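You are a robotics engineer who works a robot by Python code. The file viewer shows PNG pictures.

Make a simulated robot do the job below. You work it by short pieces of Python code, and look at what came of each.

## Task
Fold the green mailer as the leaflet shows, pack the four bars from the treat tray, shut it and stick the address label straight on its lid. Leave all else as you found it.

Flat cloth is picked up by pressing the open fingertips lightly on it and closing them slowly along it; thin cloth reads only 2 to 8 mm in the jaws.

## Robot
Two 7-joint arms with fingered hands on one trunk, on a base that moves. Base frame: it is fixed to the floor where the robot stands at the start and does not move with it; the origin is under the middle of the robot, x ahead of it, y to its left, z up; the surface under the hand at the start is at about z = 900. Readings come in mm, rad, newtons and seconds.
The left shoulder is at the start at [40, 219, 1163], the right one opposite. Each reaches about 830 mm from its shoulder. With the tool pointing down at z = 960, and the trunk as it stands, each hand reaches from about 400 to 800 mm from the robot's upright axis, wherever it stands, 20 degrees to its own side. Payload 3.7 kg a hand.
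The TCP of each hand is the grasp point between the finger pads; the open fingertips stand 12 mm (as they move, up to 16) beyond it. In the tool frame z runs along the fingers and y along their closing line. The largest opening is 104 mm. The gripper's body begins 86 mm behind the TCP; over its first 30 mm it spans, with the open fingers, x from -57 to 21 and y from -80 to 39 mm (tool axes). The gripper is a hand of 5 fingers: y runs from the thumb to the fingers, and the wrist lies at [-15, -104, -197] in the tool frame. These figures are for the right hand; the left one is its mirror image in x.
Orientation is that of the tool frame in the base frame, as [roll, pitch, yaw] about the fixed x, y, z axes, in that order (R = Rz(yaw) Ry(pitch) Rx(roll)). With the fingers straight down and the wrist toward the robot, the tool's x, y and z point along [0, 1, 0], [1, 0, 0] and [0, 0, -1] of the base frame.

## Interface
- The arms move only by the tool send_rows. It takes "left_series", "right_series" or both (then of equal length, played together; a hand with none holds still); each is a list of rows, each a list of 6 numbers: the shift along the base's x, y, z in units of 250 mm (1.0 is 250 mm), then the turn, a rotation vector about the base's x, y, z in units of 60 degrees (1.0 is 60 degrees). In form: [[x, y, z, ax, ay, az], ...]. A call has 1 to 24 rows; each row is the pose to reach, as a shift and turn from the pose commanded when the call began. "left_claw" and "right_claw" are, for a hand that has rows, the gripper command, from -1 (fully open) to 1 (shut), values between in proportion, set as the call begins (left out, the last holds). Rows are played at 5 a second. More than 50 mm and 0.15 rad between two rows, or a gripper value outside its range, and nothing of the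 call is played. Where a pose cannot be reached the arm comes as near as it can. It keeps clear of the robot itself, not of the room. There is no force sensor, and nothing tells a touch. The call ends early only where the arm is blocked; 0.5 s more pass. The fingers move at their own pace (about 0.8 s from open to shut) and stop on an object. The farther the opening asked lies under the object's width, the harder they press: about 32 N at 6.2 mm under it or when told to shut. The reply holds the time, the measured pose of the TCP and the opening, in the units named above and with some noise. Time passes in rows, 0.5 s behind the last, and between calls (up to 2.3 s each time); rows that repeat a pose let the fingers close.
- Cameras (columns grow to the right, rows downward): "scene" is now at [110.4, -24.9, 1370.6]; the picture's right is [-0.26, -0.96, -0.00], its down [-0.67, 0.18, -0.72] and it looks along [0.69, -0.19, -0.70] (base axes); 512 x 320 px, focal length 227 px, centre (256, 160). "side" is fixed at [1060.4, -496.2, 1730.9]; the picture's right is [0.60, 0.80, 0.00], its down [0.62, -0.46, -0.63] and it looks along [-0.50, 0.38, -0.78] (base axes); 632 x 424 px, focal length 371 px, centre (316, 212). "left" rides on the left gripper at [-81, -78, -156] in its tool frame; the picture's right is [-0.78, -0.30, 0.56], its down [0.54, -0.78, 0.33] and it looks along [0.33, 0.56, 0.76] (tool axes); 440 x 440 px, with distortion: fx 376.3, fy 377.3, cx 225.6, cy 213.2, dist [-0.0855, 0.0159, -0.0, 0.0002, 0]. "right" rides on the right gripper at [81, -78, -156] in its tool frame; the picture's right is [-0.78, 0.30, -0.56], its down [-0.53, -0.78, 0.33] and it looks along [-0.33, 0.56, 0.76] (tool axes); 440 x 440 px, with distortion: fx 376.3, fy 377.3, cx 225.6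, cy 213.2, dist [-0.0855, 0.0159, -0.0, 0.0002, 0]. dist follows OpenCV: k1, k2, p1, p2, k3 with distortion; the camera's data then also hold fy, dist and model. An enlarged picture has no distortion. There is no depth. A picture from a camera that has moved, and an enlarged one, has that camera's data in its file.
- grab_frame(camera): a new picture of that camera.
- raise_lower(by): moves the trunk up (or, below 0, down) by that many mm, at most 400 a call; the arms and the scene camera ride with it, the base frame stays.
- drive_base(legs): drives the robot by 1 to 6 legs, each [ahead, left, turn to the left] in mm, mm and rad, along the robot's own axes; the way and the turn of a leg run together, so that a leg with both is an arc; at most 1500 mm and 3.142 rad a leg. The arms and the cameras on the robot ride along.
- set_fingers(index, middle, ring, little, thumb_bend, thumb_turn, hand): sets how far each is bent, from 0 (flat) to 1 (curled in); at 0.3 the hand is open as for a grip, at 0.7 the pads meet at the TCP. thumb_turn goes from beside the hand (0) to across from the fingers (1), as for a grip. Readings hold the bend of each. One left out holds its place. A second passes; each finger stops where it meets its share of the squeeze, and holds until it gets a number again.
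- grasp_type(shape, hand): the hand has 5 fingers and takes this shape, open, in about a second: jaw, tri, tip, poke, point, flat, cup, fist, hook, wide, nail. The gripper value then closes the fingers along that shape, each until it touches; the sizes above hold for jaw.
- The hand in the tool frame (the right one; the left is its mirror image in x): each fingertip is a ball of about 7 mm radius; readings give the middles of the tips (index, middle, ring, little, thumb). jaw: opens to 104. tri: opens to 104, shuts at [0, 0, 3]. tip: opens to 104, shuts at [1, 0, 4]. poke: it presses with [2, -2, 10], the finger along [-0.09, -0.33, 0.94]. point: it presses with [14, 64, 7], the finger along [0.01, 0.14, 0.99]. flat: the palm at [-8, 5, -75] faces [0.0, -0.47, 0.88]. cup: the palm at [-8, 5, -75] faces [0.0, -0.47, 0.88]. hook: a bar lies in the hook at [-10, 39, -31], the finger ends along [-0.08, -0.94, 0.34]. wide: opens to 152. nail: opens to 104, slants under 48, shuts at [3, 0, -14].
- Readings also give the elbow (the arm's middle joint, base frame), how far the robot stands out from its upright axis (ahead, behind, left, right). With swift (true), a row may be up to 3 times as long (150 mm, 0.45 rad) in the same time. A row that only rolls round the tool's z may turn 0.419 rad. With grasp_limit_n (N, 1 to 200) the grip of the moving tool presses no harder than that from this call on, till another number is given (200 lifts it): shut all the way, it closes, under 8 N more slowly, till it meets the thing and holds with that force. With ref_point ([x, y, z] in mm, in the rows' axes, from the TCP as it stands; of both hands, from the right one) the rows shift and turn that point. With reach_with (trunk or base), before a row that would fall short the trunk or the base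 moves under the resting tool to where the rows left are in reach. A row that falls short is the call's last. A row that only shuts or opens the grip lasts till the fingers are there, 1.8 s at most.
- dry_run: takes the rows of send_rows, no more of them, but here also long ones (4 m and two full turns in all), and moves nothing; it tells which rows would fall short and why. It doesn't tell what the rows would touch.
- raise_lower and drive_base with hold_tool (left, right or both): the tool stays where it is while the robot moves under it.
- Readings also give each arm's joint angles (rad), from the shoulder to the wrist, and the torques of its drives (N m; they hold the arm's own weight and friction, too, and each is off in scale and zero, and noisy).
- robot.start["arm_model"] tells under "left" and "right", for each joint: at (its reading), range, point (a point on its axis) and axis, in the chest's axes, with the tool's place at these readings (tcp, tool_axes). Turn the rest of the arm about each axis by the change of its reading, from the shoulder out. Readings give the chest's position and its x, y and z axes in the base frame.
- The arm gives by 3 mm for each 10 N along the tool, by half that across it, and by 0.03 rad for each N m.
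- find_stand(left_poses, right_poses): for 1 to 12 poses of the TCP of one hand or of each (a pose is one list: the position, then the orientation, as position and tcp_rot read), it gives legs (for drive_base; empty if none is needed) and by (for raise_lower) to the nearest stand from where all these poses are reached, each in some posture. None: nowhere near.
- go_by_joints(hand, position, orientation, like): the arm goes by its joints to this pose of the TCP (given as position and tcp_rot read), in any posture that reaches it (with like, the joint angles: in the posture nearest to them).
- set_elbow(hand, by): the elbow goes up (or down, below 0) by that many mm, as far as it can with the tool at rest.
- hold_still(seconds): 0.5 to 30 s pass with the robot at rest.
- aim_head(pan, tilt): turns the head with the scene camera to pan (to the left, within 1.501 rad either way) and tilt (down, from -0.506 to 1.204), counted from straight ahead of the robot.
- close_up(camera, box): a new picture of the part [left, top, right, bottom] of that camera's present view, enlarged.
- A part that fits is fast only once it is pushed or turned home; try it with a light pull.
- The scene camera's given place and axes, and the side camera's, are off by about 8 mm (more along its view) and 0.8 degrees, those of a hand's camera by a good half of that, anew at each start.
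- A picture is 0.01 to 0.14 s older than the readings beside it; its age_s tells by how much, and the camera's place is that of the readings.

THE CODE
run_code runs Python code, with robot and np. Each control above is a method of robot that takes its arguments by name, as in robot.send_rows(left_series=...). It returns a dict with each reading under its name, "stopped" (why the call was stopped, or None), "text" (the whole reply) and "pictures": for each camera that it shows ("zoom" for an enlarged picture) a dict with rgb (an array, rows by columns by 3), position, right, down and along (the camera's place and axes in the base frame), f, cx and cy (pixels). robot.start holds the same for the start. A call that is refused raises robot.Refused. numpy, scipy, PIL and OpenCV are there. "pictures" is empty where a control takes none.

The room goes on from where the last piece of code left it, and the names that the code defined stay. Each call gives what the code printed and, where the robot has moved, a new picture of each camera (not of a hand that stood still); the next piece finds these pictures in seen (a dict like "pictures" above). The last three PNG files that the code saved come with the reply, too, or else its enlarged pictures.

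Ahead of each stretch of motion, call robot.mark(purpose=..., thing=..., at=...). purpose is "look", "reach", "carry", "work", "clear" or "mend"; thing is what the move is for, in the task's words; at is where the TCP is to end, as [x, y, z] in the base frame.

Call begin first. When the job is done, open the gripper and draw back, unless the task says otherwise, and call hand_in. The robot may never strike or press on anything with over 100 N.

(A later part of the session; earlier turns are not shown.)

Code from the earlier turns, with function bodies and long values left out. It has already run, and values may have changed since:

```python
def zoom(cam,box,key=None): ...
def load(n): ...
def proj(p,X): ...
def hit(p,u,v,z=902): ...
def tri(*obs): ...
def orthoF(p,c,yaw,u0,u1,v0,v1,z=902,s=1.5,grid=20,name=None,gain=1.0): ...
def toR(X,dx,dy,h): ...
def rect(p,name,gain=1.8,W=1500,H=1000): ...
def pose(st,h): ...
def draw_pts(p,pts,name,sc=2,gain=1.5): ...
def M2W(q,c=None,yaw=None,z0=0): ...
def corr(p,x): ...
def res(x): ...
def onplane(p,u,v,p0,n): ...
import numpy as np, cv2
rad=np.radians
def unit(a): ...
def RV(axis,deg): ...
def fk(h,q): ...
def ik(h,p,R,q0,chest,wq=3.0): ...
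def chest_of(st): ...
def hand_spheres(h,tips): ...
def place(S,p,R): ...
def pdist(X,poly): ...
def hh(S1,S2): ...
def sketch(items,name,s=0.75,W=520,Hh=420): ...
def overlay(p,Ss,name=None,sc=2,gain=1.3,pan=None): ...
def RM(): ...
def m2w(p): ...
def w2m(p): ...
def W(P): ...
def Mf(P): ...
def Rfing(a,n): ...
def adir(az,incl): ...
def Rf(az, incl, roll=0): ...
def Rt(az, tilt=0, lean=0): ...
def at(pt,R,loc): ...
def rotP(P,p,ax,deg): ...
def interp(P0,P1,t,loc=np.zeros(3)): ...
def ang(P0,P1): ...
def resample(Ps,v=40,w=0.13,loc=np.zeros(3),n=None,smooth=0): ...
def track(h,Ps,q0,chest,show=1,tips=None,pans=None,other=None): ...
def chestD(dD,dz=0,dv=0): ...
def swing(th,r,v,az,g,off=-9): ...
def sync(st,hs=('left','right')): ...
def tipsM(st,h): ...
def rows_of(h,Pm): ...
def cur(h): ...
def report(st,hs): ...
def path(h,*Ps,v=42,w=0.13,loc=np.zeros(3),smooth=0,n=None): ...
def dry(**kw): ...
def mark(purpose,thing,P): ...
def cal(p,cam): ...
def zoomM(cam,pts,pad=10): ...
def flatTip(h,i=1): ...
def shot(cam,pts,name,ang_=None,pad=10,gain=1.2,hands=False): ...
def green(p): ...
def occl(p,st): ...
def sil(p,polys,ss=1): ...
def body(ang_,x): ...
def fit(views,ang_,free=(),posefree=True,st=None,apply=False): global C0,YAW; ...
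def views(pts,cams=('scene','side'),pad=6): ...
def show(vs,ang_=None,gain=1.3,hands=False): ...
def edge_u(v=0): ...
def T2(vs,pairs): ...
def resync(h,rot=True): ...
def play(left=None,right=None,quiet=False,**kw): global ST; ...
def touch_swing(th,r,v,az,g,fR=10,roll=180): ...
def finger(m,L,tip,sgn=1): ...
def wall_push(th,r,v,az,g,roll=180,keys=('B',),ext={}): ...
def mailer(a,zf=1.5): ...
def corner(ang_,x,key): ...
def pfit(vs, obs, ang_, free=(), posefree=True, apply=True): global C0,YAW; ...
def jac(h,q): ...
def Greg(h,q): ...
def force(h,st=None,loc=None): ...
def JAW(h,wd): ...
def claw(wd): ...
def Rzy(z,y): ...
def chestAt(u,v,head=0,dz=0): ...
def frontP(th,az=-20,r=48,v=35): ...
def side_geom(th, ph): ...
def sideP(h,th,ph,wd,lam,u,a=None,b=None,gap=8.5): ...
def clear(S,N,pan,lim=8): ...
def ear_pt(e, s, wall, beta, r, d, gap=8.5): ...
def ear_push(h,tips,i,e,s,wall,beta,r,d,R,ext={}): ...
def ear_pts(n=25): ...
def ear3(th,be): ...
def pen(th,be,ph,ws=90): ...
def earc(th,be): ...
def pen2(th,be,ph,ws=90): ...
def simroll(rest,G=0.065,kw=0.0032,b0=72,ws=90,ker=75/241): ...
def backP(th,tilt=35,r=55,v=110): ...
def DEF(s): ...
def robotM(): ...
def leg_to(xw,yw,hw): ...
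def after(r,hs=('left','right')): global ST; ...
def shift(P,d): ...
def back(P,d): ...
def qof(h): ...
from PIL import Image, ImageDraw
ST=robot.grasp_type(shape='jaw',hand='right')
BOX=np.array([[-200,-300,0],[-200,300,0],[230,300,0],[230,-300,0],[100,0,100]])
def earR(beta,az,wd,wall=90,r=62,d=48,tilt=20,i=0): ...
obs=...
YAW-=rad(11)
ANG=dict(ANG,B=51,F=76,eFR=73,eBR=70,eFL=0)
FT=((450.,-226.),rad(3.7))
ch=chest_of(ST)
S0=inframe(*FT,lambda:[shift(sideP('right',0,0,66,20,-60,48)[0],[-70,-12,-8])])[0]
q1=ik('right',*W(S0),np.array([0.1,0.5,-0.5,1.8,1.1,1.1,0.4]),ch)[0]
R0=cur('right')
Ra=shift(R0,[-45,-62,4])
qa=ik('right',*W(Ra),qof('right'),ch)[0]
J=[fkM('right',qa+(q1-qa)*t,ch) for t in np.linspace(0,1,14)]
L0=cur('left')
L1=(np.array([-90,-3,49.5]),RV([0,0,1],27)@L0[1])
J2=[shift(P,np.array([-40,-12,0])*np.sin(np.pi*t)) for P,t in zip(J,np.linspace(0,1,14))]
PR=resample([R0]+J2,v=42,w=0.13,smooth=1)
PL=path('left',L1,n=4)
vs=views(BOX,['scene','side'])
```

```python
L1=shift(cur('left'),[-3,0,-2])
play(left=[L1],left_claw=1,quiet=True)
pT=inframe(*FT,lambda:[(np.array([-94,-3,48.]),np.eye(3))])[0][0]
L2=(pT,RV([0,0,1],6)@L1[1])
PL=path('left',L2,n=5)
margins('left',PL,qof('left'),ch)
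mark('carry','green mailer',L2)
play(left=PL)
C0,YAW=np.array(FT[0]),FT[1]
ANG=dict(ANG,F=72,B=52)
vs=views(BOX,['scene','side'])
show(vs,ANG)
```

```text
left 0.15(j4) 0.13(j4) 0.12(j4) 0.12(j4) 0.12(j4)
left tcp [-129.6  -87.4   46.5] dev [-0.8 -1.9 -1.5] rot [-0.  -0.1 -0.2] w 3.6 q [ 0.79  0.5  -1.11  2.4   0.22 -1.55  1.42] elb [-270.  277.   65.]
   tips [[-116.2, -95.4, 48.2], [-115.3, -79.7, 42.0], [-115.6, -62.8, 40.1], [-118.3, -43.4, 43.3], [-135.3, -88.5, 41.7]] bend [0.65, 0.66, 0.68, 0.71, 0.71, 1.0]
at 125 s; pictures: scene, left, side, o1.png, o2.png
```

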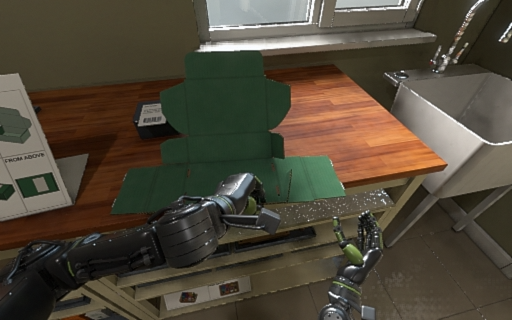

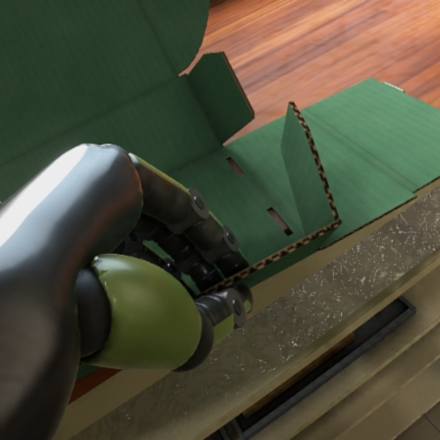

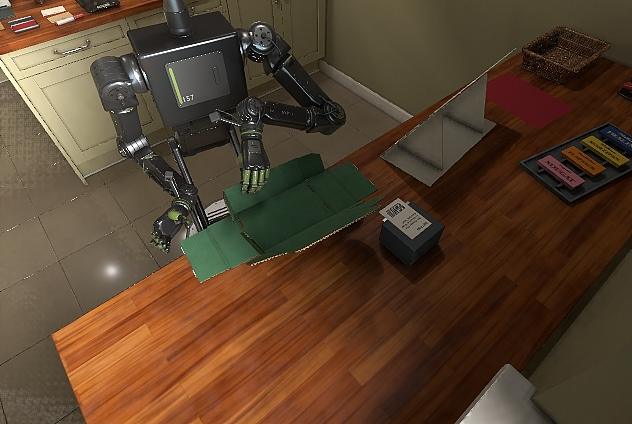

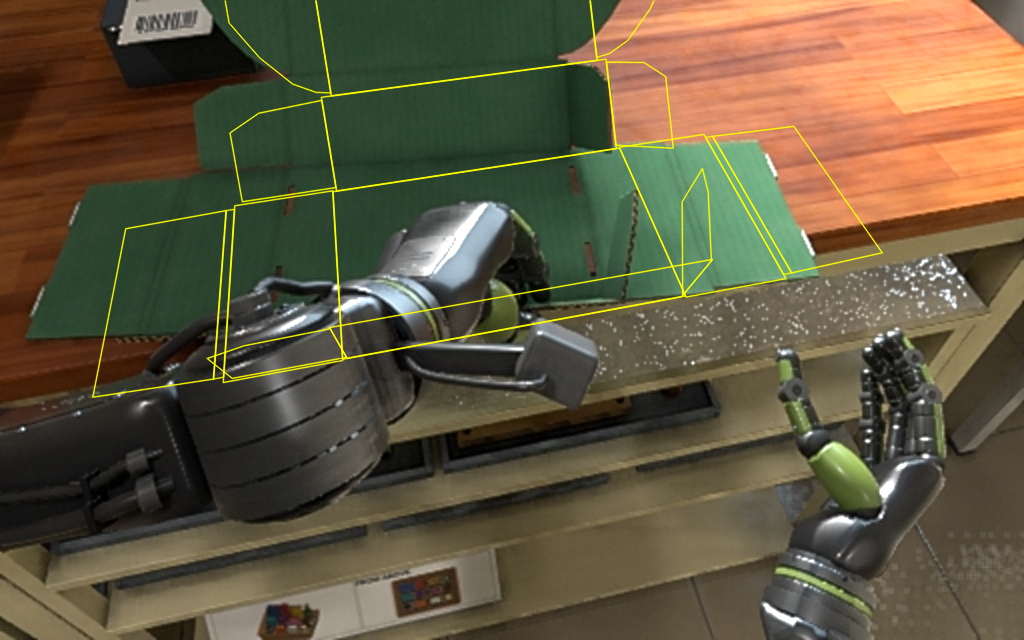

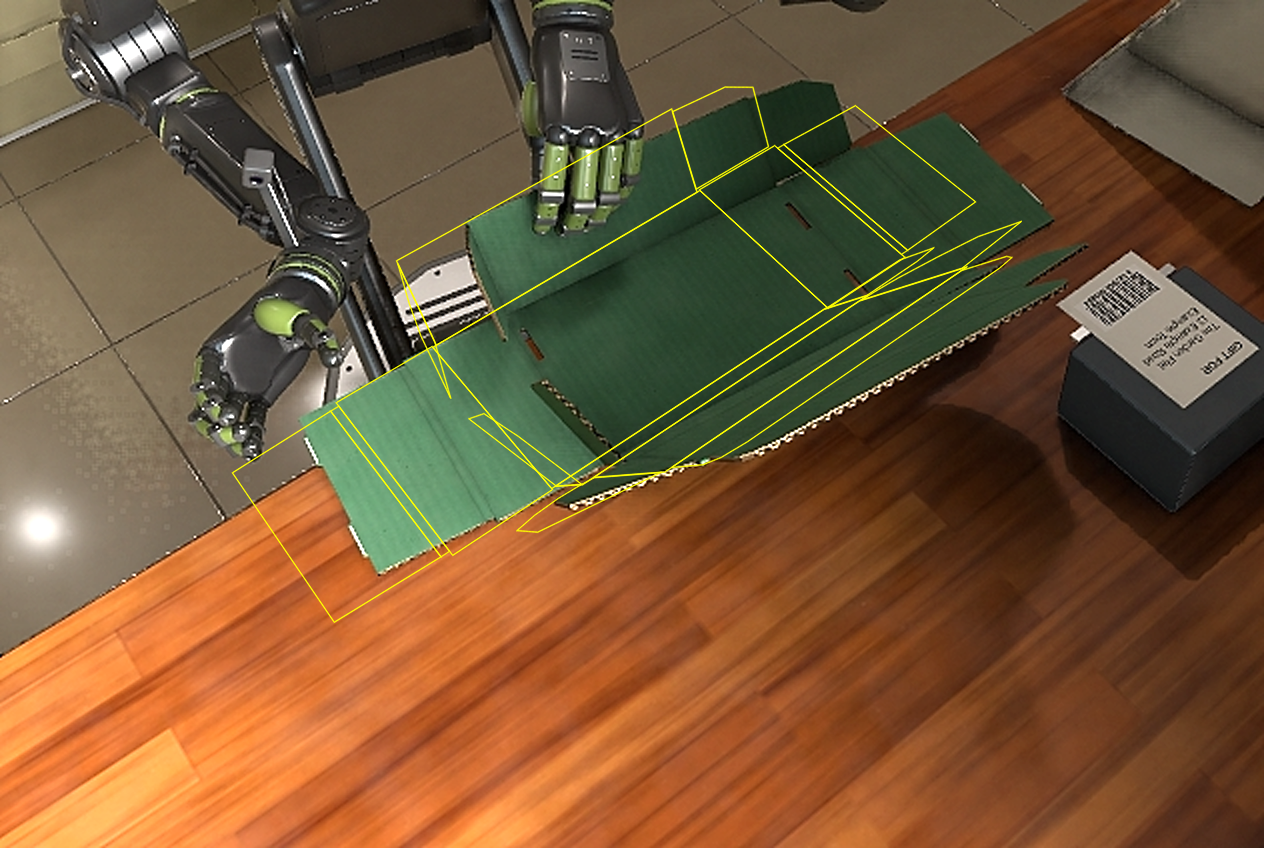

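```python
obs=[(0,('iR',2),(757,141)),(0,('iR',3),(818,274)),(0,('iL',3),(26,338)),(0,('iL',2),(89,184)),(1,('iR',3),(298,420)),(1,('iR',2),(378,574)),(1,('iL',3),(945,113)),(1,('iL',2),(1054,221)),(1,('fR',2),(570,509)),(1,('fL',2),(1086,244)),(1,('eFL',3),(833,84)),(1,('F',1),(467,224)),(0,('F',1),(622,301)),(0,('eFR',3),(636,190)),(1,('eBR',3),(532,386))]
C0=m2w(np.array([15,50,0.]))[:2]; YAW-=rad(7)
ANG=pfit(vs,obs,ANG,free=['B','F','eFR','eBR'])
print([round(edge_u(v),1) for v in(-280,-200,-120,0,120,200,280)], robotM())
report(ST,['left','right'])
vs=views(np.vstack([BOX,[[330,330,0],[330,330,80]]]),['scene','side'])
show(vs,ANG)
```

```text
shift [ 8.07 -3.69  0.12] {'B': 52.2, 'F': 54.6, 'eFR': 75.5, 'eBR': 67.4} res [1.1 1.6 0.8 1.2 0.7 0.1 0.3 0.9 1.6 2.4 0.7 2.2 1.3 1.  1.9]
C0 [ 469.6 -179.3] yaw -3.18
[np.float64(-31.8), np.float64(-41.5), np.float64(-51.1), np.float64(-65.6), np.float64(-80.1), np.float64(-89.8), np.float64(-99.4)] (np.float64(-501.7569426669366), np.float64(-23.39575777719133), np.float64(-5.298389926668865))
left tcp [-110.9  -63.8   46.5] dev [-1.  -1.8 -1.5] rot [-0.  -0.1 -0.2] w 3.6 q [ 0.79  0.5  -1.11  2.4   0.22 -1.55  1.42] elb [-223.  311.   65.]
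   tips [[-98.1, -72.8, 48.2], [-96.1, -57.2, 42.0], [-95.1, -40.3, 40.1], [-96.2, -20.8, 43.3], [-116.6, -64.4, 41.7]] bend [0.65, 0.66, 0.68, 0.71, 0.71, 1.0]
right tcp [-123.6 -287.7  -19.7] dev [ 0.4 -1.5  0.1] rot [-0.2 -0.  -0.1] w 68.6 q [-0.4   0.14 -0.32  1.87  1.16  0.9   0.63] elb [-595. -272.  -35.]
   tips [[-116.6, -328.1, -15.8], [-111.1, -325.2, -31.0], [-109.2, -325.7, -48.8], [-116.8, -326.7, -67.2], [-125.3, -246.8, -15.8]] bend [0.44, 0.44, 0.44, 0.45, 0.43, 1.0]
at 125 s; pictures: o1.png, o2.png
```

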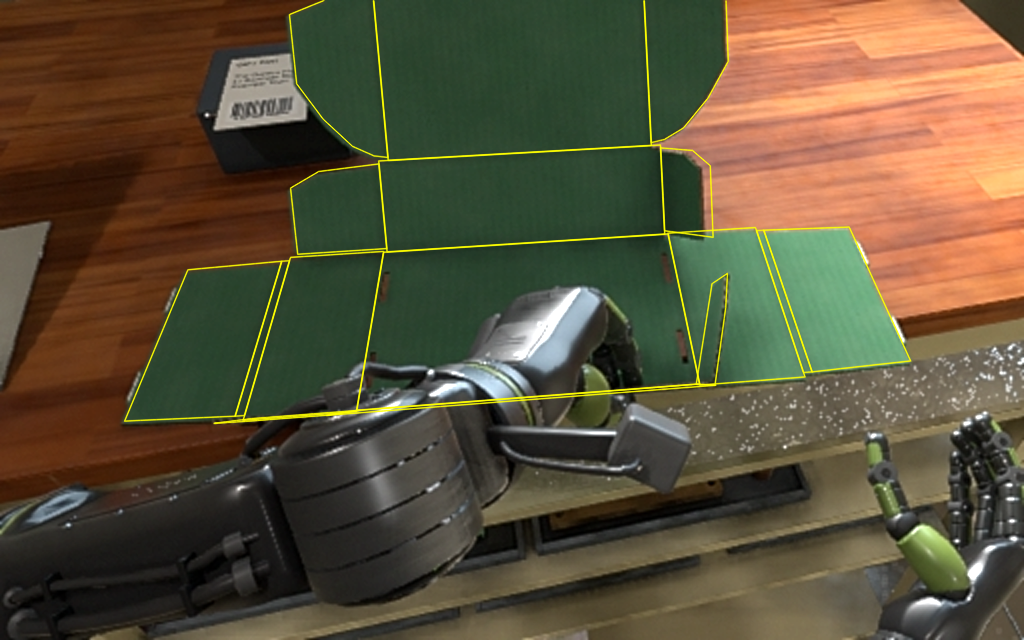

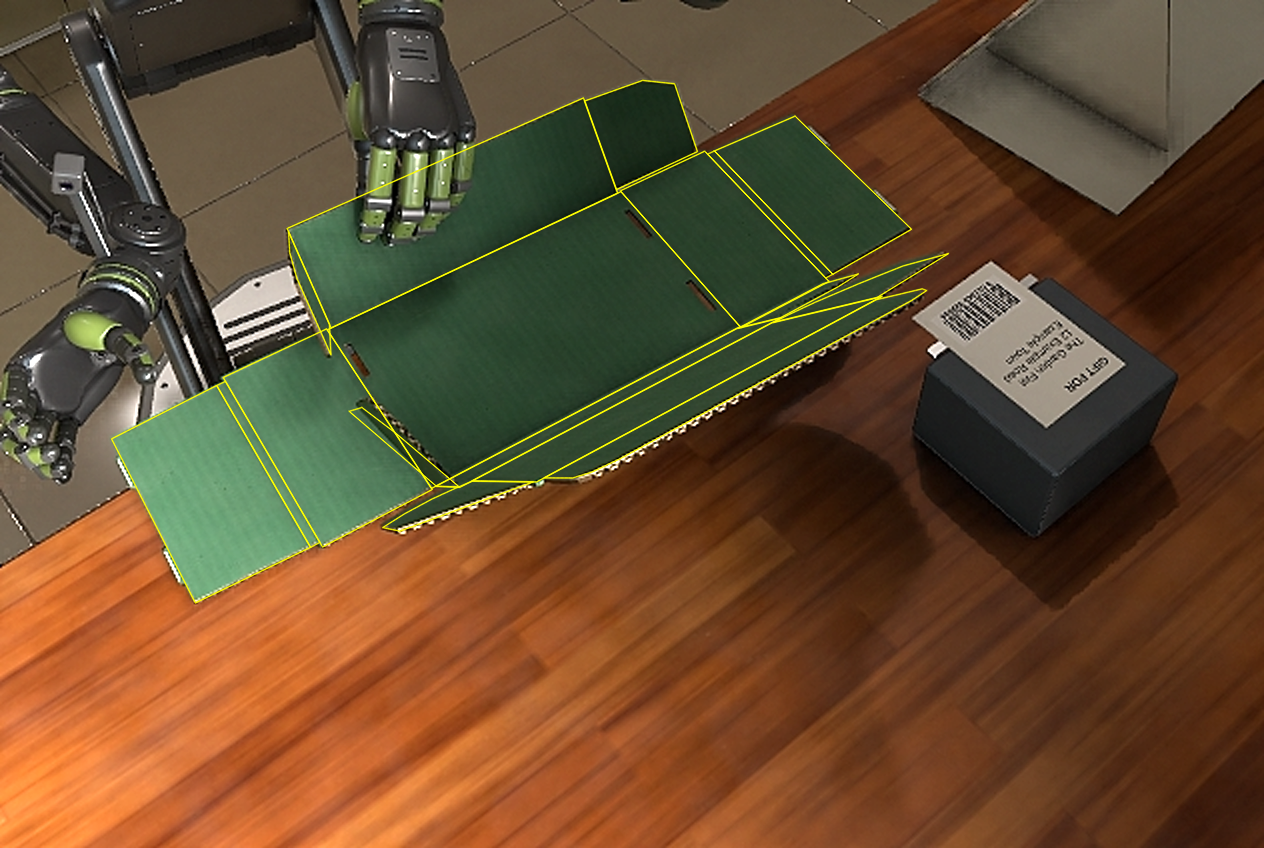

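```python
print(ST['text'][:1500])
DP=np.array([[660,-30,900],[660,110,900],[830,110,990],[830,-30,990],[640,0,990]],float)
vd=views(np.array([w2m(p) for p in DP]),['scene','side'])
for i,v in enumerate(vd): Image.fromarray(v['rgb']).resize((v['rgb'].shape[1]*2,v['rgb'].shape[0]*2),Image.LANCZOS).save('o%d.png'%(i+1))
c=T2.__code__; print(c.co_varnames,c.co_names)
```

```text
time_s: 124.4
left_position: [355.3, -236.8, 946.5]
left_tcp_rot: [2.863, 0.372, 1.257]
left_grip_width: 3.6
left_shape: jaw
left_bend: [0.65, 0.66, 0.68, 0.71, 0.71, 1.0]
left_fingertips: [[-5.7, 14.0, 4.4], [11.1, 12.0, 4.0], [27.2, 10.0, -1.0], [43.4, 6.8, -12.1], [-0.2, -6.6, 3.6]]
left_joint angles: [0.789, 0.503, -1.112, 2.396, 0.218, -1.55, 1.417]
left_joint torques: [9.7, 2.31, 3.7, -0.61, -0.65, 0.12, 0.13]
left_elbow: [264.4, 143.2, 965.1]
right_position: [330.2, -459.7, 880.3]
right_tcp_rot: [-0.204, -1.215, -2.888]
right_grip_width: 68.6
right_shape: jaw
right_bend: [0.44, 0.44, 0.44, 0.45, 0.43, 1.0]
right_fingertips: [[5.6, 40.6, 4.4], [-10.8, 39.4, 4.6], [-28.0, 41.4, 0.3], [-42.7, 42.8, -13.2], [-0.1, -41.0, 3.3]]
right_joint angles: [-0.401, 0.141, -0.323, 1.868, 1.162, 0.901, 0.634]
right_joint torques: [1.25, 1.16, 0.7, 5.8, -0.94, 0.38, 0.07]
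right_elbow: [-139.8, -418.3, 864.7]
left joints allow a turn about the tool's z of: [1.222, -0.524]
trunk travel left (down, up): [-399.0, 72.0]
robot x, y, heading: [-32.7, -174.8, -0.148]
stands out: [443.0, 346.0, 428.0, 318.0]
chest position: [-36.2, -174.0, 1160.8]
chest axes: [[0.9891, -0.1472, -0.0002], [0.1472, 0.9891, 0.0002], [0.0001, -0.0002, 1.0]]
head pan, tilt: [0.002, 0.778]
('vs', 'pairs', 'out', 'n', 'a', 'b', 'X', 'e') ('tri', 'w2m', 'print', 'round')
at 125 s; pictures: o1.png, o2.png
```

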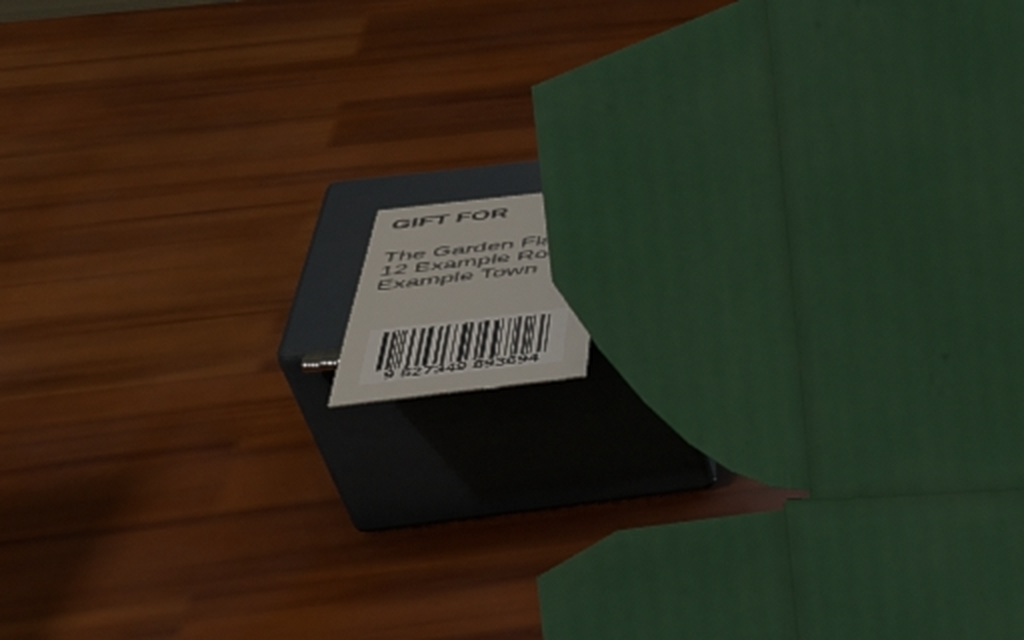

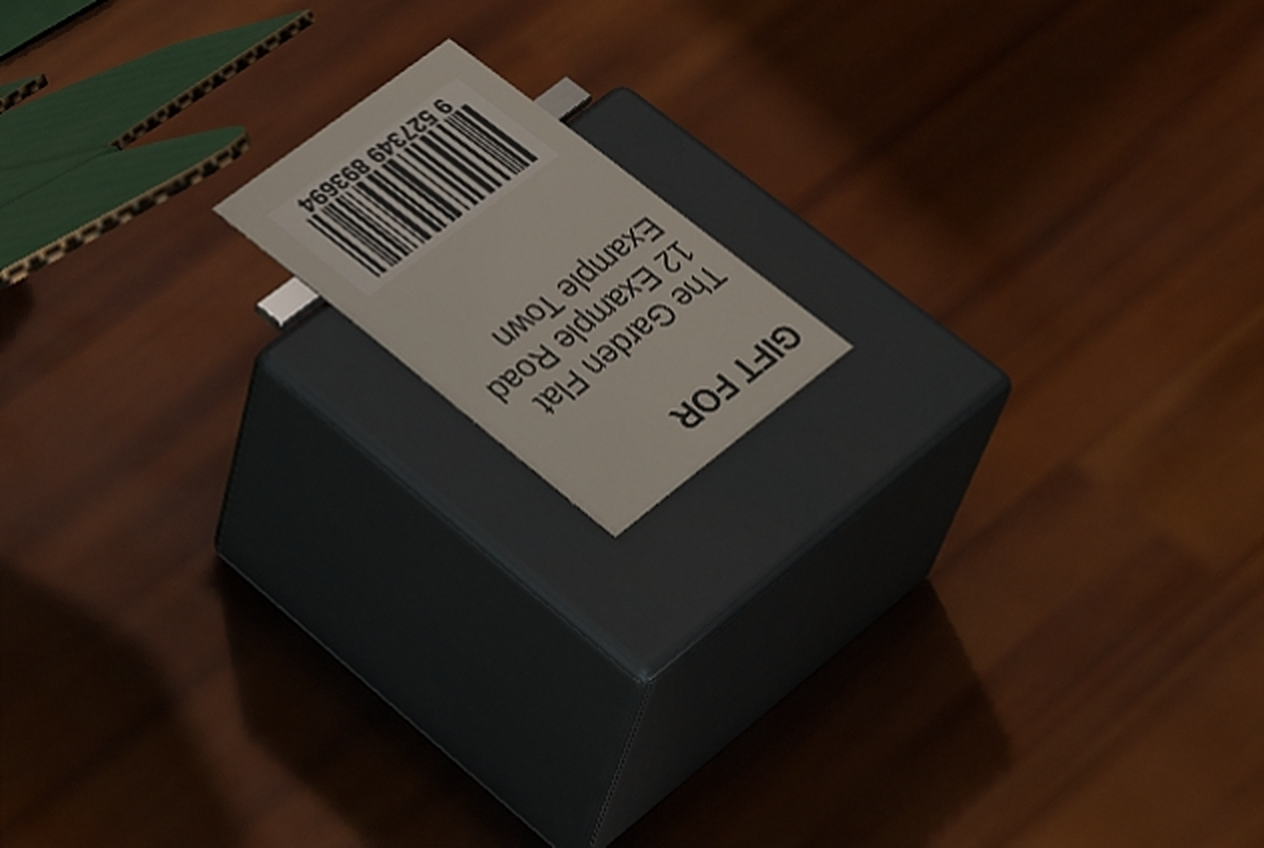

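```python
def T2w(vs,pairs):
    out={}
    for n,a,b in pairs:
        X,e=tri((vs[0],a[0]/2,a[1]/2),(vs[1],b[0]/2,b[1]/2)); out[n]=X; print(n,'world',np.round(X,1),'M',np.round(w2m(X),1),np.round(e,1))
    return out
DSP=T2w(vd,[('lab_FL',(328,406),(448,38)),('lab_FR',(586,375),(213,208)),('lab_BL',(378,210),(853,347)),('box_tFL',(279,352),(620,86)),('box_tBL',(331,183),(1012,380)),('box_bFR',(716,484),(217,552))])
for n,uv in (('lab_BR',(616,537)),('lab_BL',(853,347)),('lab_FL',(448,38)),('lab_FR',(213,208)),('tFR',(257,355)),('tBR',(647,682))):
    print(n,np.round(hit(vd[1],uv[0]/2,uv[1]/2,DSP['lab_FL'][2]),1))
```

```text
lab_FL world [654.9  74.2 972.6] M [171.  263.4  72.6] [0.9 0.9]
lab_FR world [660.1  -2.1 972.7] M [180.4 187.5  72.7] [0.6 0.6]
lab_BL world [769.5  81.5 973.4] M [285.  277.   73.4] [1. 1.]
box_tFL world [687.6  95.9 972.1] M [202.4 286.9  72.1] [1.2 1.2]
box_tBL world [794.8 103.3 971.2] M [309.  300.2  71.2] [0.8 0.8]
box_bFR world [696.2 -21.3 899.2] M [217.5 170.3  -0.8] [0.4 0.4]
lab_BR [774.2   4.8 972.6]
lab_BL [769.4  80.8 972.6]
lab_FL [655.1  73.1 972.6]
lab_FR [660.2  -2.8 972.6]
tFR [695.6 -22.5 972.6]
tBR [803.  -15.9 972.6]
at 125 s; pictures: none, as the robot has not moved
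```

```python
L1=shift(cur('left'),[10,0,8])
mark('clear','front wall of the green mailer',L1)
play(left=[L1],left_claw=claw(56))
vs=views(BOX,['scene','side'])
show(vs,dict(ANG,F=70,eBR=72))
```

```text
left tcp [-99.5 -62.2  54.7] dev [ 0.4 -0.3 -1.3] rot [-0.   0.1 -0.1] w 16.3 q [ 0.81  0.5  -1.08  2.38  0.26 -1.54  1.4 ] elb [-220.  310.   70.]
   tips [[-85.3, -69.9, 57.8], [-81.7, -55.3, 52.3], [-79.7, -40.0, 48.8], [-77.7, -20.5, 53.7], [-107.7, -62.2, 50.3]] bend [0.65, 0.64, 0.65, 0.67, 0.66, 1.0]
at 126 s; pictures: scene, left, side, o1.png, o2.png
```

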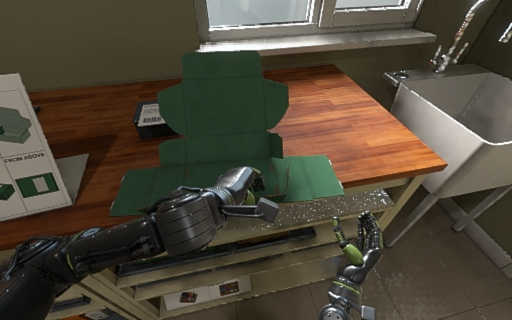

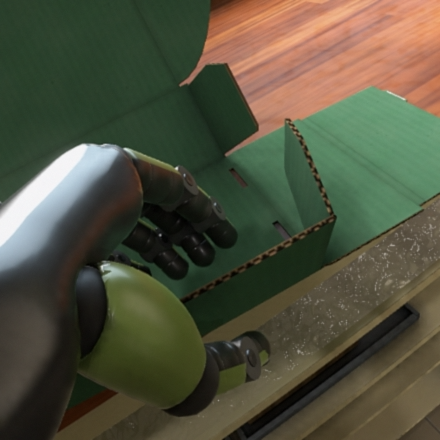

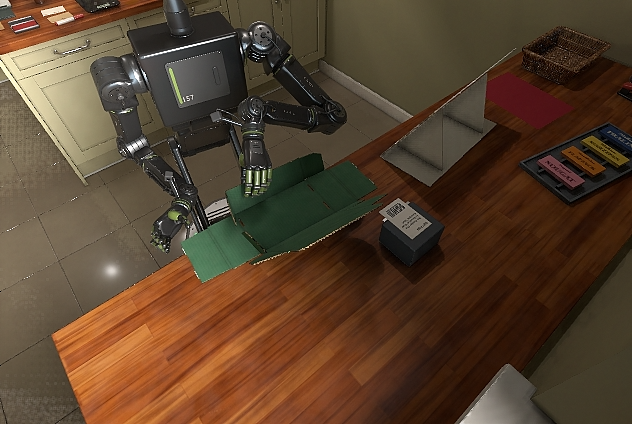

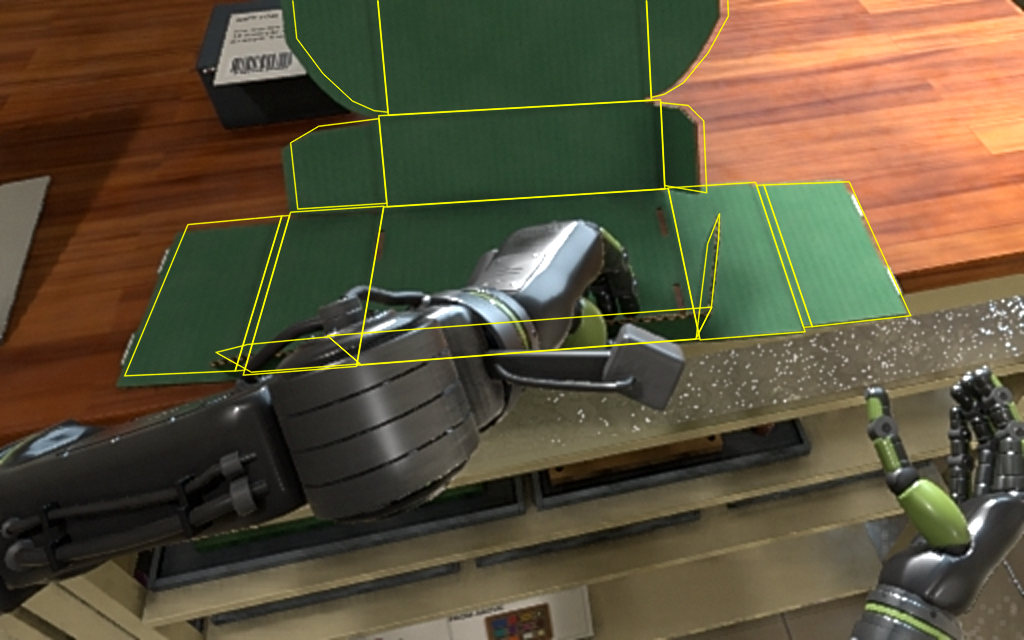

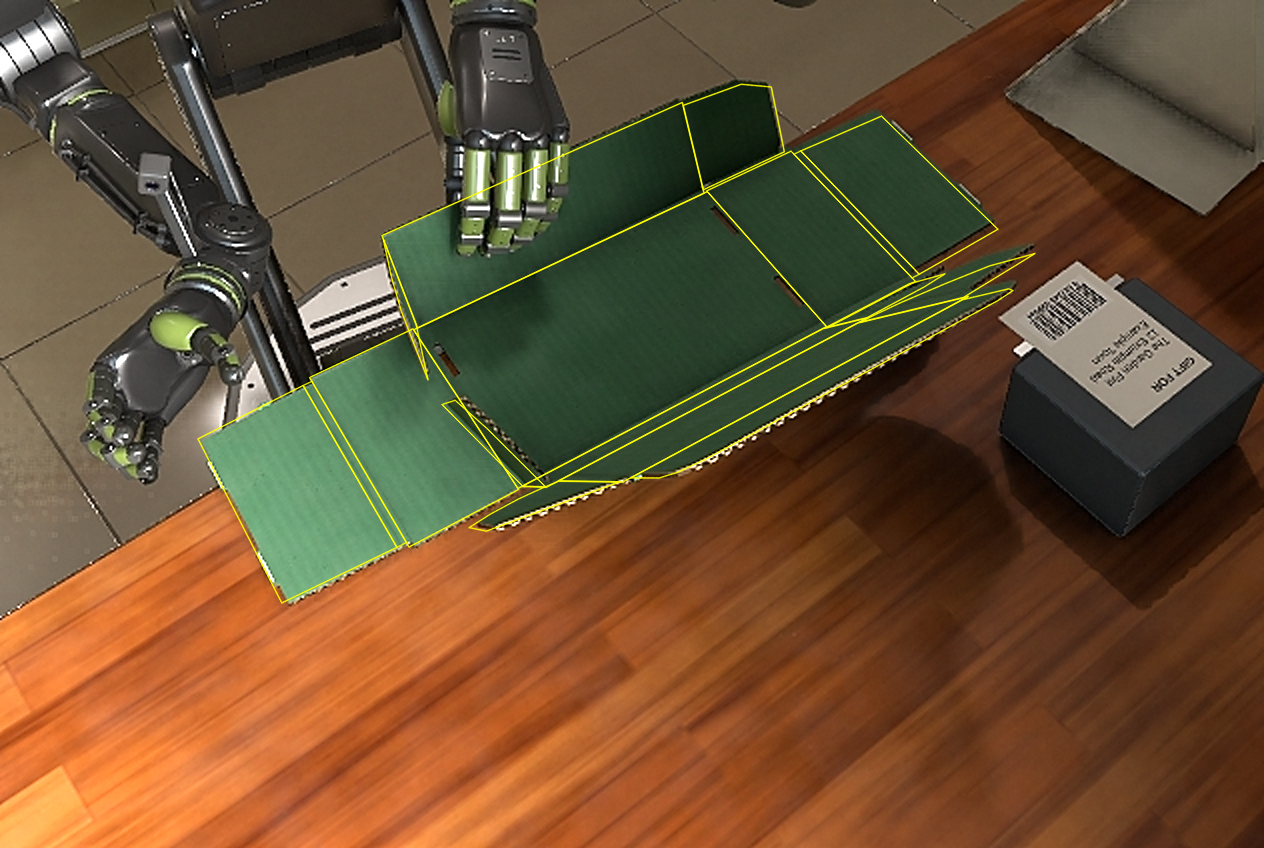

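```python
obs=[(0,('iR',2),(847,181)),(0,('iR',3),(905,315)),(0,('iL',3),(118,386)),(1,('iR',3),(202,438)),(1,('iR',2),(288,602)),(1,('iL',3),(878,111)),(1,('iL',2),(995,221)),(1,('fR',2),(497,530)),(1,('fL',2),(1031,245)),(1,('eFL',3),(770,84)),(1,('F',1),(384,235)),(0,('F',1),(707,311)),(0,('eFR',3),(717,214))]
ANG=pfit(vs,obs,dict(ANG,F=68,eBR=72),free=['B','F','eFR'])
ST=robot.dry_run(left_series=[[0,0,0,0,0,0]]) if False else ST
DEF('''
def disp_clear(X):
    """clearance of spheres X (M frame) to dispenser box and label"""
    Pw=np.array([m2w(p) for p in X[:,:3]]); a=rad(3.75); Q=(Pw[:,:2]-[695.6,-22.5])@np.array([[np.cos(a),-np.sin(a)],[np.sin(a),np.cos(a)]]); z=Pw[:,2]
    def bx(lo,hi):
        P=np.c_[Q,z]; return (np.linalg.norm(np.maximum(0,np.maximum(np.array(lo)-P,P-np.array(hi))),axis=1)-X[:,3]).min()
    return round(min(bx([-8,0,900],[108,119,973]),bx([-34,22,971],[0,99,974])),0)
def backG(th,thh,tilt=32,r=55,v=111):
    P=backP(thh,tilt,r,v); return (np.array([79.5+r*np.cos(rad(th)),v,1.5+r*np.sin(rad(th))]),P[1])
''')
for thh in (60,66,72):
  for tilt in (28,36):
    G=backG(52,thh,tilt)
    print(thh,tilt,chk('left',44,G,ANG,9),disp_clear(place(hand_spheres('left',JAW('left',44))[0],*G)),'shut',chk('left',2,G,dict(ANG,B=53),4))
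```

```text
shift [-2.77  2.87  0.78] {'B': 51.8, 'F': 70.0, 'eFR': 74.9} res [1.4 1.2 1.1 0.6 0.6 0.5 0.4 1.2 3.  1.1 0.9 1.4 0.3]
C0 [ 467.  -176.3] yaw -2.4
60 28 ['eBL:palm 1', 'fL:palm 7', 'table:litT -5'] 14.0 shut ['B:thT -1', 'eBL:palm 2']
60 36 ['eBL:palm 5', 'fL:palm -4', 'table:litT -1'] 14.0 shut ['B:thT -1', 'eBL:midT 4', 'fL:palm -2']
66 28 ['eBL:palm 1', 'fL:palm 5', 'table:litT -3'] 17.0 shut ['B:thT -2', 'eBL:palm 2']
66 36 ['eBL:palm 5', 'fL:palm -5', 'table:litT 1'] 16.0 shut ['B:thT -2', 'fL:palm -5']
72 28 ['eBL:palm 1', 'fL:palm 2', 'table:litT -2'] 21.0 shut ['B:thT -2', 'eBL:palm 1', 'fL:palm 3']
72 36 ['eBL:palm 5', 'fL:palm -9', 'table:litT 3'] 18.0 shut ['B:thT -2', 'eBL:idx 2', 'lid:idx 4', 'fL:palm -7']
at 126 s; pictures: none, as the robot has not moved
```

```python
for r in (62,68):
  for tilt in (20,26,32):
    G=backG(52,64,tilt,r,113)
    print(r,tilt,chk('left',44,G,ANG,9),disp_clear(place(hand_spheres('left',JAW('left',44))[0],*G)),'shut',chk('left',2,G,dict(ANG,B=53),4))
G=backG(52,64,25,65,113)
L0=cur('left'); print(L0, G)
PRE=shift(G,[-4,100,30])
ch=chest_of(ST)
W1=shift(L0,[22,5,52]); W2=interp(W1,PRE,0.55); W2=(np.array([10,150,125.]),W2[1]); W3=shift(PRE,[-25,0,18])
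PL=path('left',W1,W2,W3,PRE,smooth=3); print(len(PL))
S,N=hand_spheres('left',JAW('left',48))
for P in PL+resample([PRE,G],v=22): print(P[0],chk('left',48,P,ANG,14),disp_clear(place(S,*P)))
margins('left',PL+[G,backG(90,108,25,65,113)],qof('left'),ch)
```

```text
62 20 ['eBL:palm 2', 'table:lit -2'] 15.0 shut ['B:thT -1', 'eBL:palm 2', 'lid:idx 4']
62 26 ['eBL:palm 4', 'fL:palm 7', 'table:litT 1'] 12.0 shut ['B:thT -2', 'eBL:thT 4', 'lid:idx 4']
62 32 ['eBL:palm 8', 'fL:palm -1', 'table:litT 4'] 13.0 shut ['B:thT -2', 'eBL:thT 4', 'fL:palm -1']
68 20 ['eBL:palm 4', 'table:lit 3'] 11.0 shut ['B:thT -2', 'eBL:thT 4', 'lid:idxT 1', 'fL:idx 3']
68 26 ['eBL:palm 6', 'fL:palm 4', 'table:litT 5'] 10.0 shut ['B:thT -2', 'eBL:thT 4', 'lid:idxT 1', 'fL:idx 3']
68 32 ['fL:palm -4', 'table:litT 8'] 9.0 shut ['B:thT -2', 'eBL:thT 4', 'lid:idxT 2', 'fL:palm -4']
(array([-98.02, -63.51,  56.  ]), array([[ 0.25,  0.95,  0.17],
       [ 0.9 , -0.16, -0.41],
       [-0.36,  0.25, -0.9 ]])) (array([119.52, 113.  ,  52.72]), array([[-0.4 ,  0.9 , -0.19],
       [ 0.42,  0.  , -0.91],
       [-0.81, -0.44, -0.38]]))
11
[-81.77 -59.82  94.42] ['F:thT -1'] 292.0
[-65.05 -31.92 110.17] [] 263.0
[-49.13   6.68 113.32] [] 226.0
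[-33.2   45.29 116.46] [] 194.0
[-17.27  83.89 119.61] [] 167.0
[ -1.35 122.5  122.76] [] 143.0
[ 16.87 155.37 122.93] [] 122.0
[ 39.05 172.73 116.24] [] 96.0
[ 61.24 190.09 109.55] [] 72.0
[ 83.42 207.45 102.86] [] 47.0
[115.52 213.    82.72] [] 12.0
[116.32 193.    76.72] ['eBL:midT 11'] 11.0
[117.12 173.    70.72] ['eBL:midT 11'] 11.0
[117.92 153.    64.72] ['eBL:idxT 14', 'table:litT 14'] 11.0
[118.72 133.    58.72] ['table:litT 8'] 12.0
[119.52 113.    52.72] ['eBL:palm 5', 'fL:palm 7', 'table:litT 2'] 11.0
left 0.17(j4) 0.18(j4) 0.21(j4) 0.27(j4) 0.36(j4) 0.48(j4) 0.63(j4) 0.79(j4) 0.85(j6) 0.78(j6) 0.74(j6) 0.90(j6) 0.86(j4)
at 126 s; pictures: none, as the robot has not moved
```

```python
G=backG(52,67,25,66,113); PRE=shift(G,[-3,102,30])
W0=shift(L0,[4,0,40]); W1=shift(L0,[22,8,62]); W2=interp(W1,PRE,0.55); W2=(np.array([10,150,125.]),W2[1]); W3=shift(PRE,[-25,0,18])
PL=[W0]+resample([W0,W1,W2,W3,PRE],v=44,smooth=2)
PL2=resample([PRE,G],v=27)
S,N=hand_spheres('left',JAW('left',40))
print([(chk('left',40,P,ANG,8),disp_clear(place(S,*P))) for P in PL+PL2])
dry(left=PL+PL2)
mark('reach','back wall of the green mailer',G)
play(left=PL+PL2[:1],left_claw=claw(40))
vs=views(BOX,['scene','side'])
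show(vs,ANG)
```

```text
[(['F:thT 7'], np.float64(305.0)), ([], np.float64(277.0)), ([], np.float64(238.0)), ([], np.float64(203.0)), ([], np.float64(174.0)), ([], np.float64(149.0)), ([], np.float64(126.0)), ([], np.float64(99.0)), ([], np.float64(74.0)), ([], np.float64(49.0)), ([], np.float64(12.0)), ([], np.float64(11.0)), ([], np.float64(11.0)), ([], np.float64(12.0)), (['eBL:palm 5', 'fL:palm 5', 'table:litT 5'], np.float64(13.0))]
every row is in reach
left fingertips at the last pose, as now bent (base frame): [[624.0, -75.0, 942.0], [619.0, -69.0, 929.0], [614.0, -58.0, 917.0], [612.0, -40.0, 908.0], [558.0, -70.0, 967.0]]
left tcp [115.8 189.8  75.4] dev [-2.1  0.3 -0.6] rot [-0.   0.1  0.1] w 39.4 q [ 0.81  0.79 -0.43  1.22  1.67 -1.2   0.71] elb [-240.  394.  121.]
   tips [[142.2, 184.5, 67.7], [136.2, 191.0, 53.5], [131.7, 200.7, 41.3], [130.5, 219.3, 34.4], [89.3, 187.3, 84.8]] bend [0.55, 0.55, 0.54, 0.54, 0.56, 1.0]
at 129 s; pictures: scene, left, side, o1.png, o2.png
```

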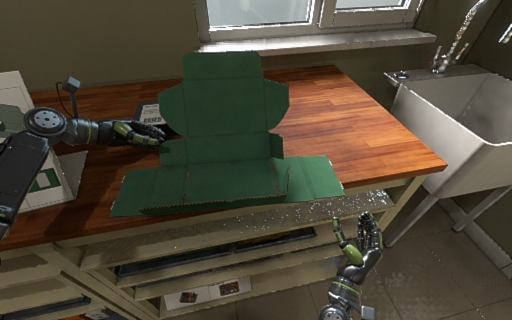

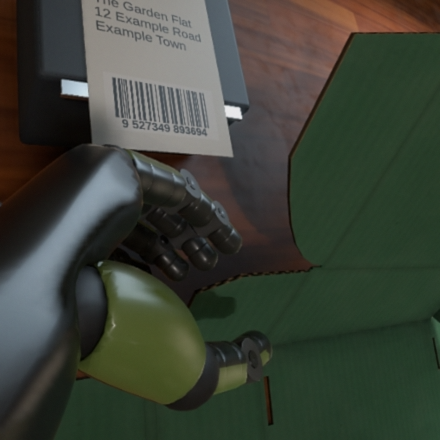

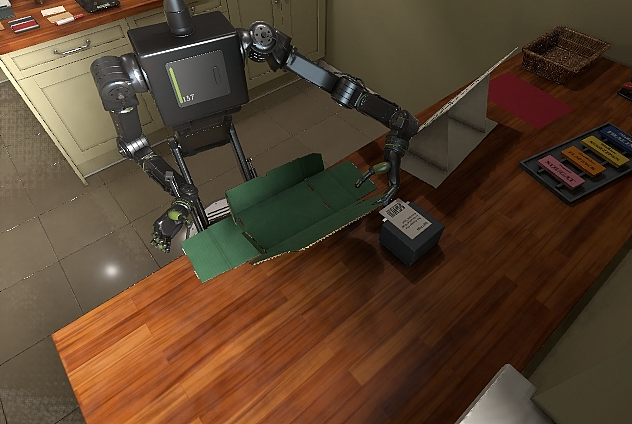

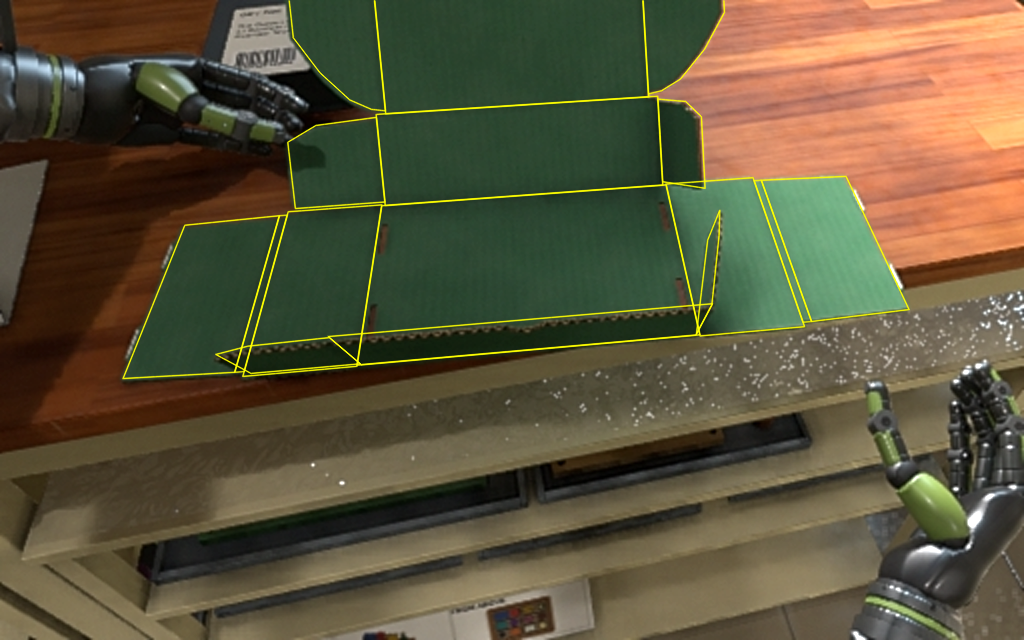

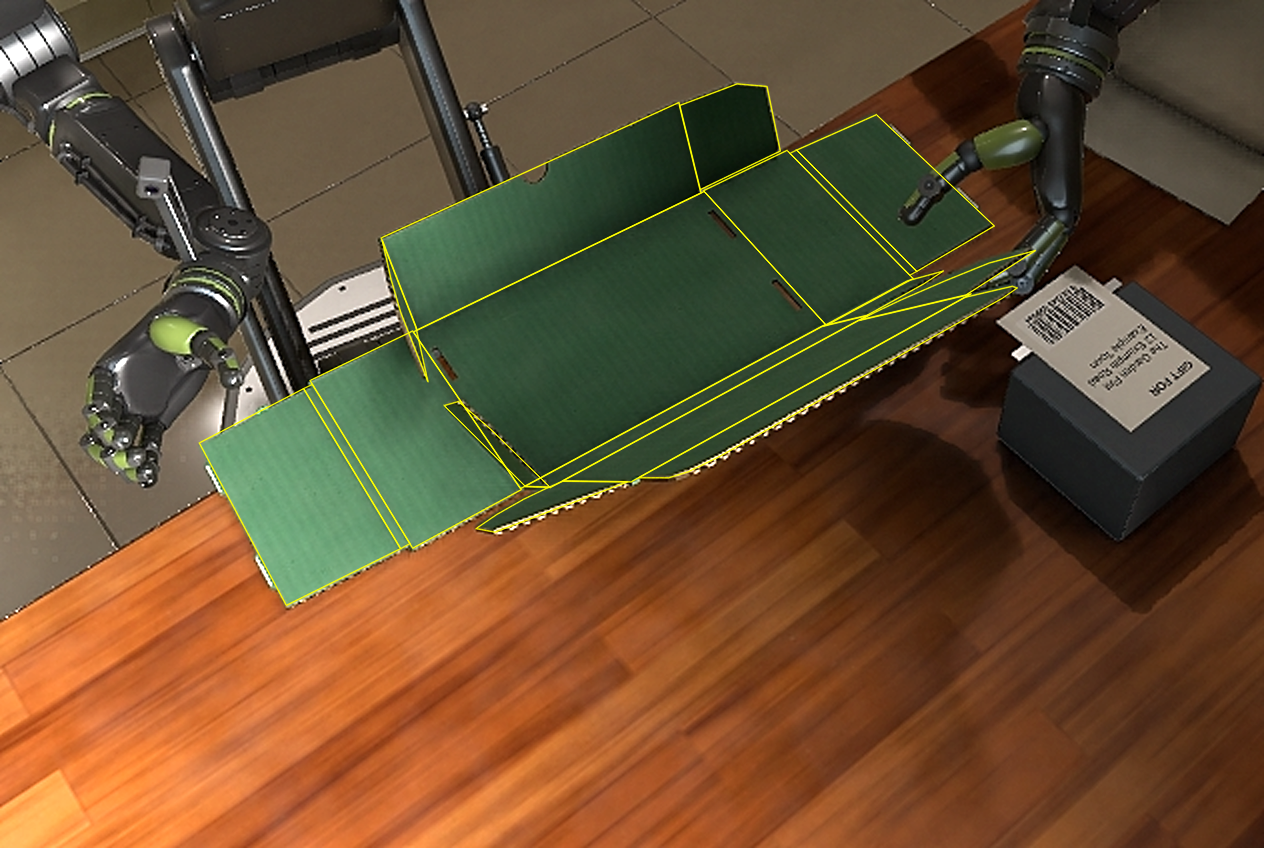

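```python
p=zoom('side',[340,20,560,220]); Image.fromarray(np.clip(p['rgb']*1.4,0,255).astype('uint8')).resize((p['rgb'].shape[1]*2,p['rgb'].shape[0]*2),Image.LANCZOS).save('o1.png'); pS=p
p=zoom('scene',[0,50,220,230]); Image.fromarray(np.clip(p['rgb']*1.4,0,255).astype('uint8')).resize((p['rgb'].shape[1]*2,p['rgb'].shape[0]*2),Image.LANCZOS).save('o2.png'); pC=p
import os; print(sorted(os.listdir('pics'))[:14], len(os.listdir('pics')))
force('left'); print(m2w(cur('left')[0]+cur('left')[1]@[15,-104,-197]), ST['left_elbow'])
```

```text
['000_left.json', '000_left.png', '000_right.json', '000_right.png', '000_scene.json', '000_scene.png', '000_side.json', '000_side.png', '001_left.json', '001_left.png', '001_right.json', '001_right.png', '001_scene.json', '001_scene.png'] 816
left pushes with [-1.5  4.6  1.5] dtau [ 1.5   1.51  1.54 -1.94 -0.22 -0.3   0.14]
[ 531.98  195.72 1080.77] [243.8, 227.9, 1021.2]
at 129 s; pictures: o1.png, o2.png
```

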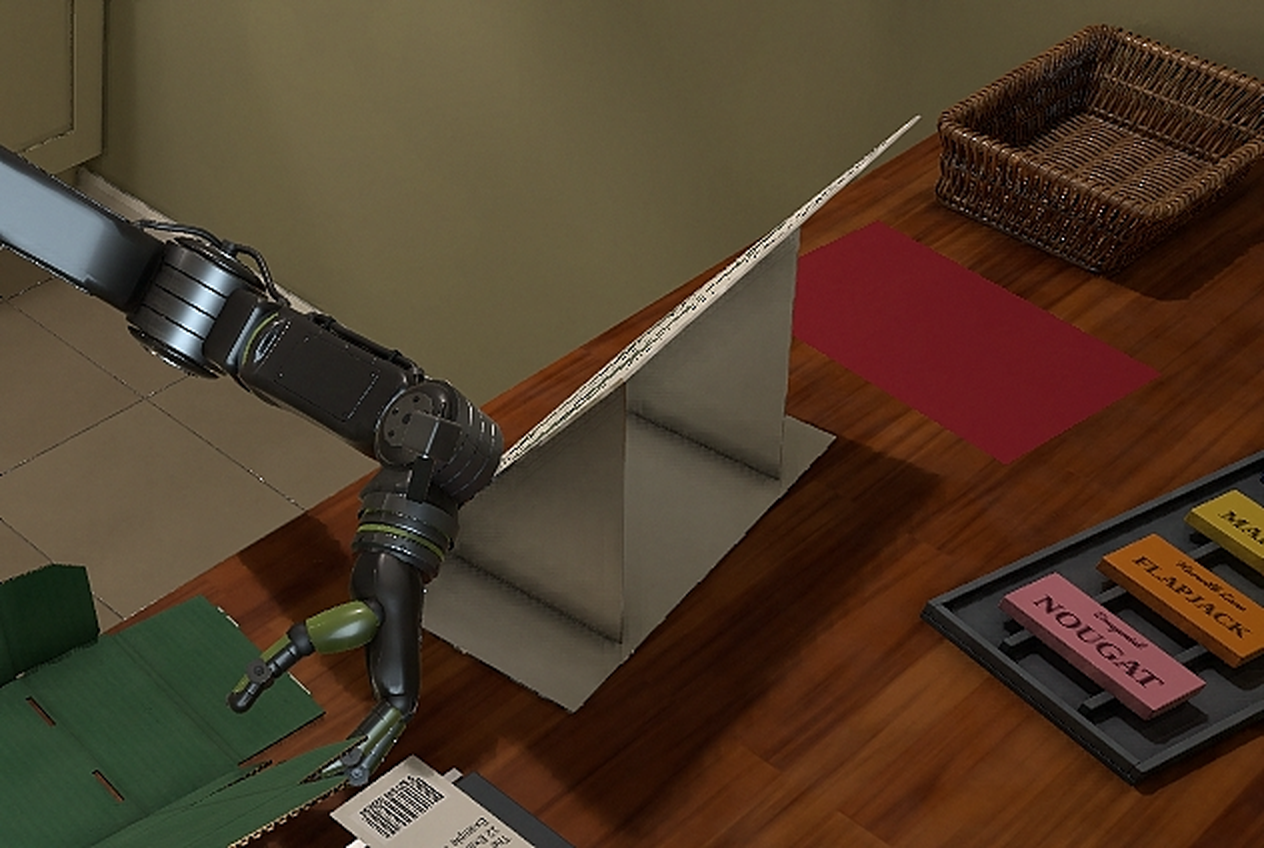

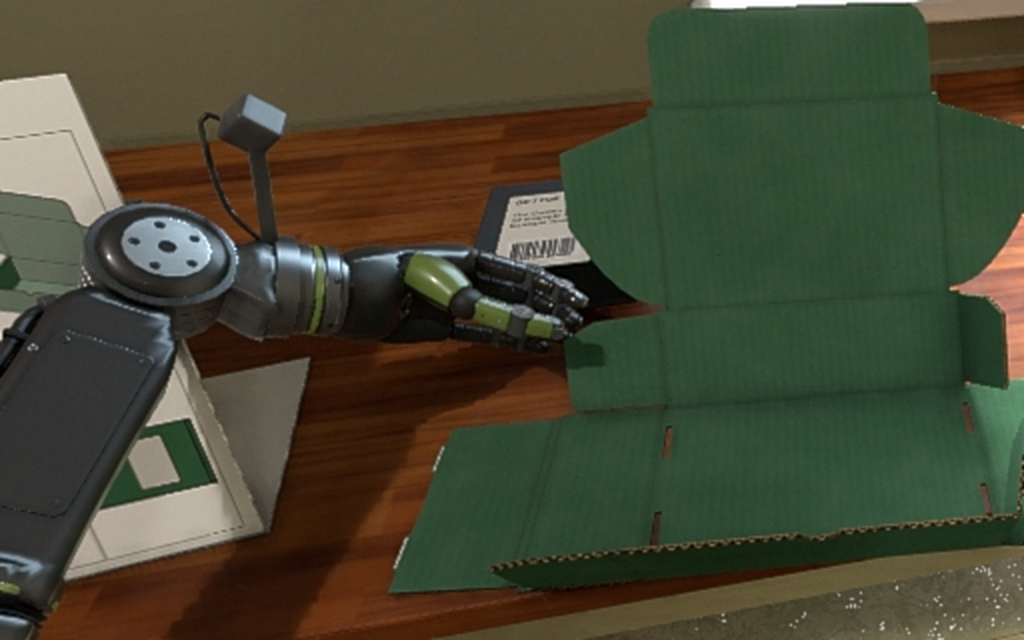

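```python
s=cal(pS,'side'); c=cal(pC,'scene')
now={'rearR':hit(s,573/2,712/2,902),'rearL':hit(s,838/2,437/2,902),'frontR':hit(c,270/2,535/2,902),'rearR2':hit(c,310/2,359/2,902)}
print(now)
p0=cal(load('000_side'),'side')
im=Image.fromarray(p0['rgb']).crop((360,30,540,200)).resize((1080,1020),Image.LANCZOS); im.save('o1.png')
for k in ('rearR','rearL','frontR'): print(k,(np.array(proj(p0,now[k])).ravel()[:2]-[360,30])*6)
```

```text
{'rearR': array([656.85, 246.73, 902.  ]), 'rearL': array([574.63, 662.31, 902.  ]), 'frontR': array([463.19, 207.32, 902.  ]), 'rearR2': array([652.36, 248.3 , 902.  ])}
rearR [456.53 947.67]
rearL [831.5  558.54]
frontR [136.36 768.26]
at 129 s; pictures: o1.png
```

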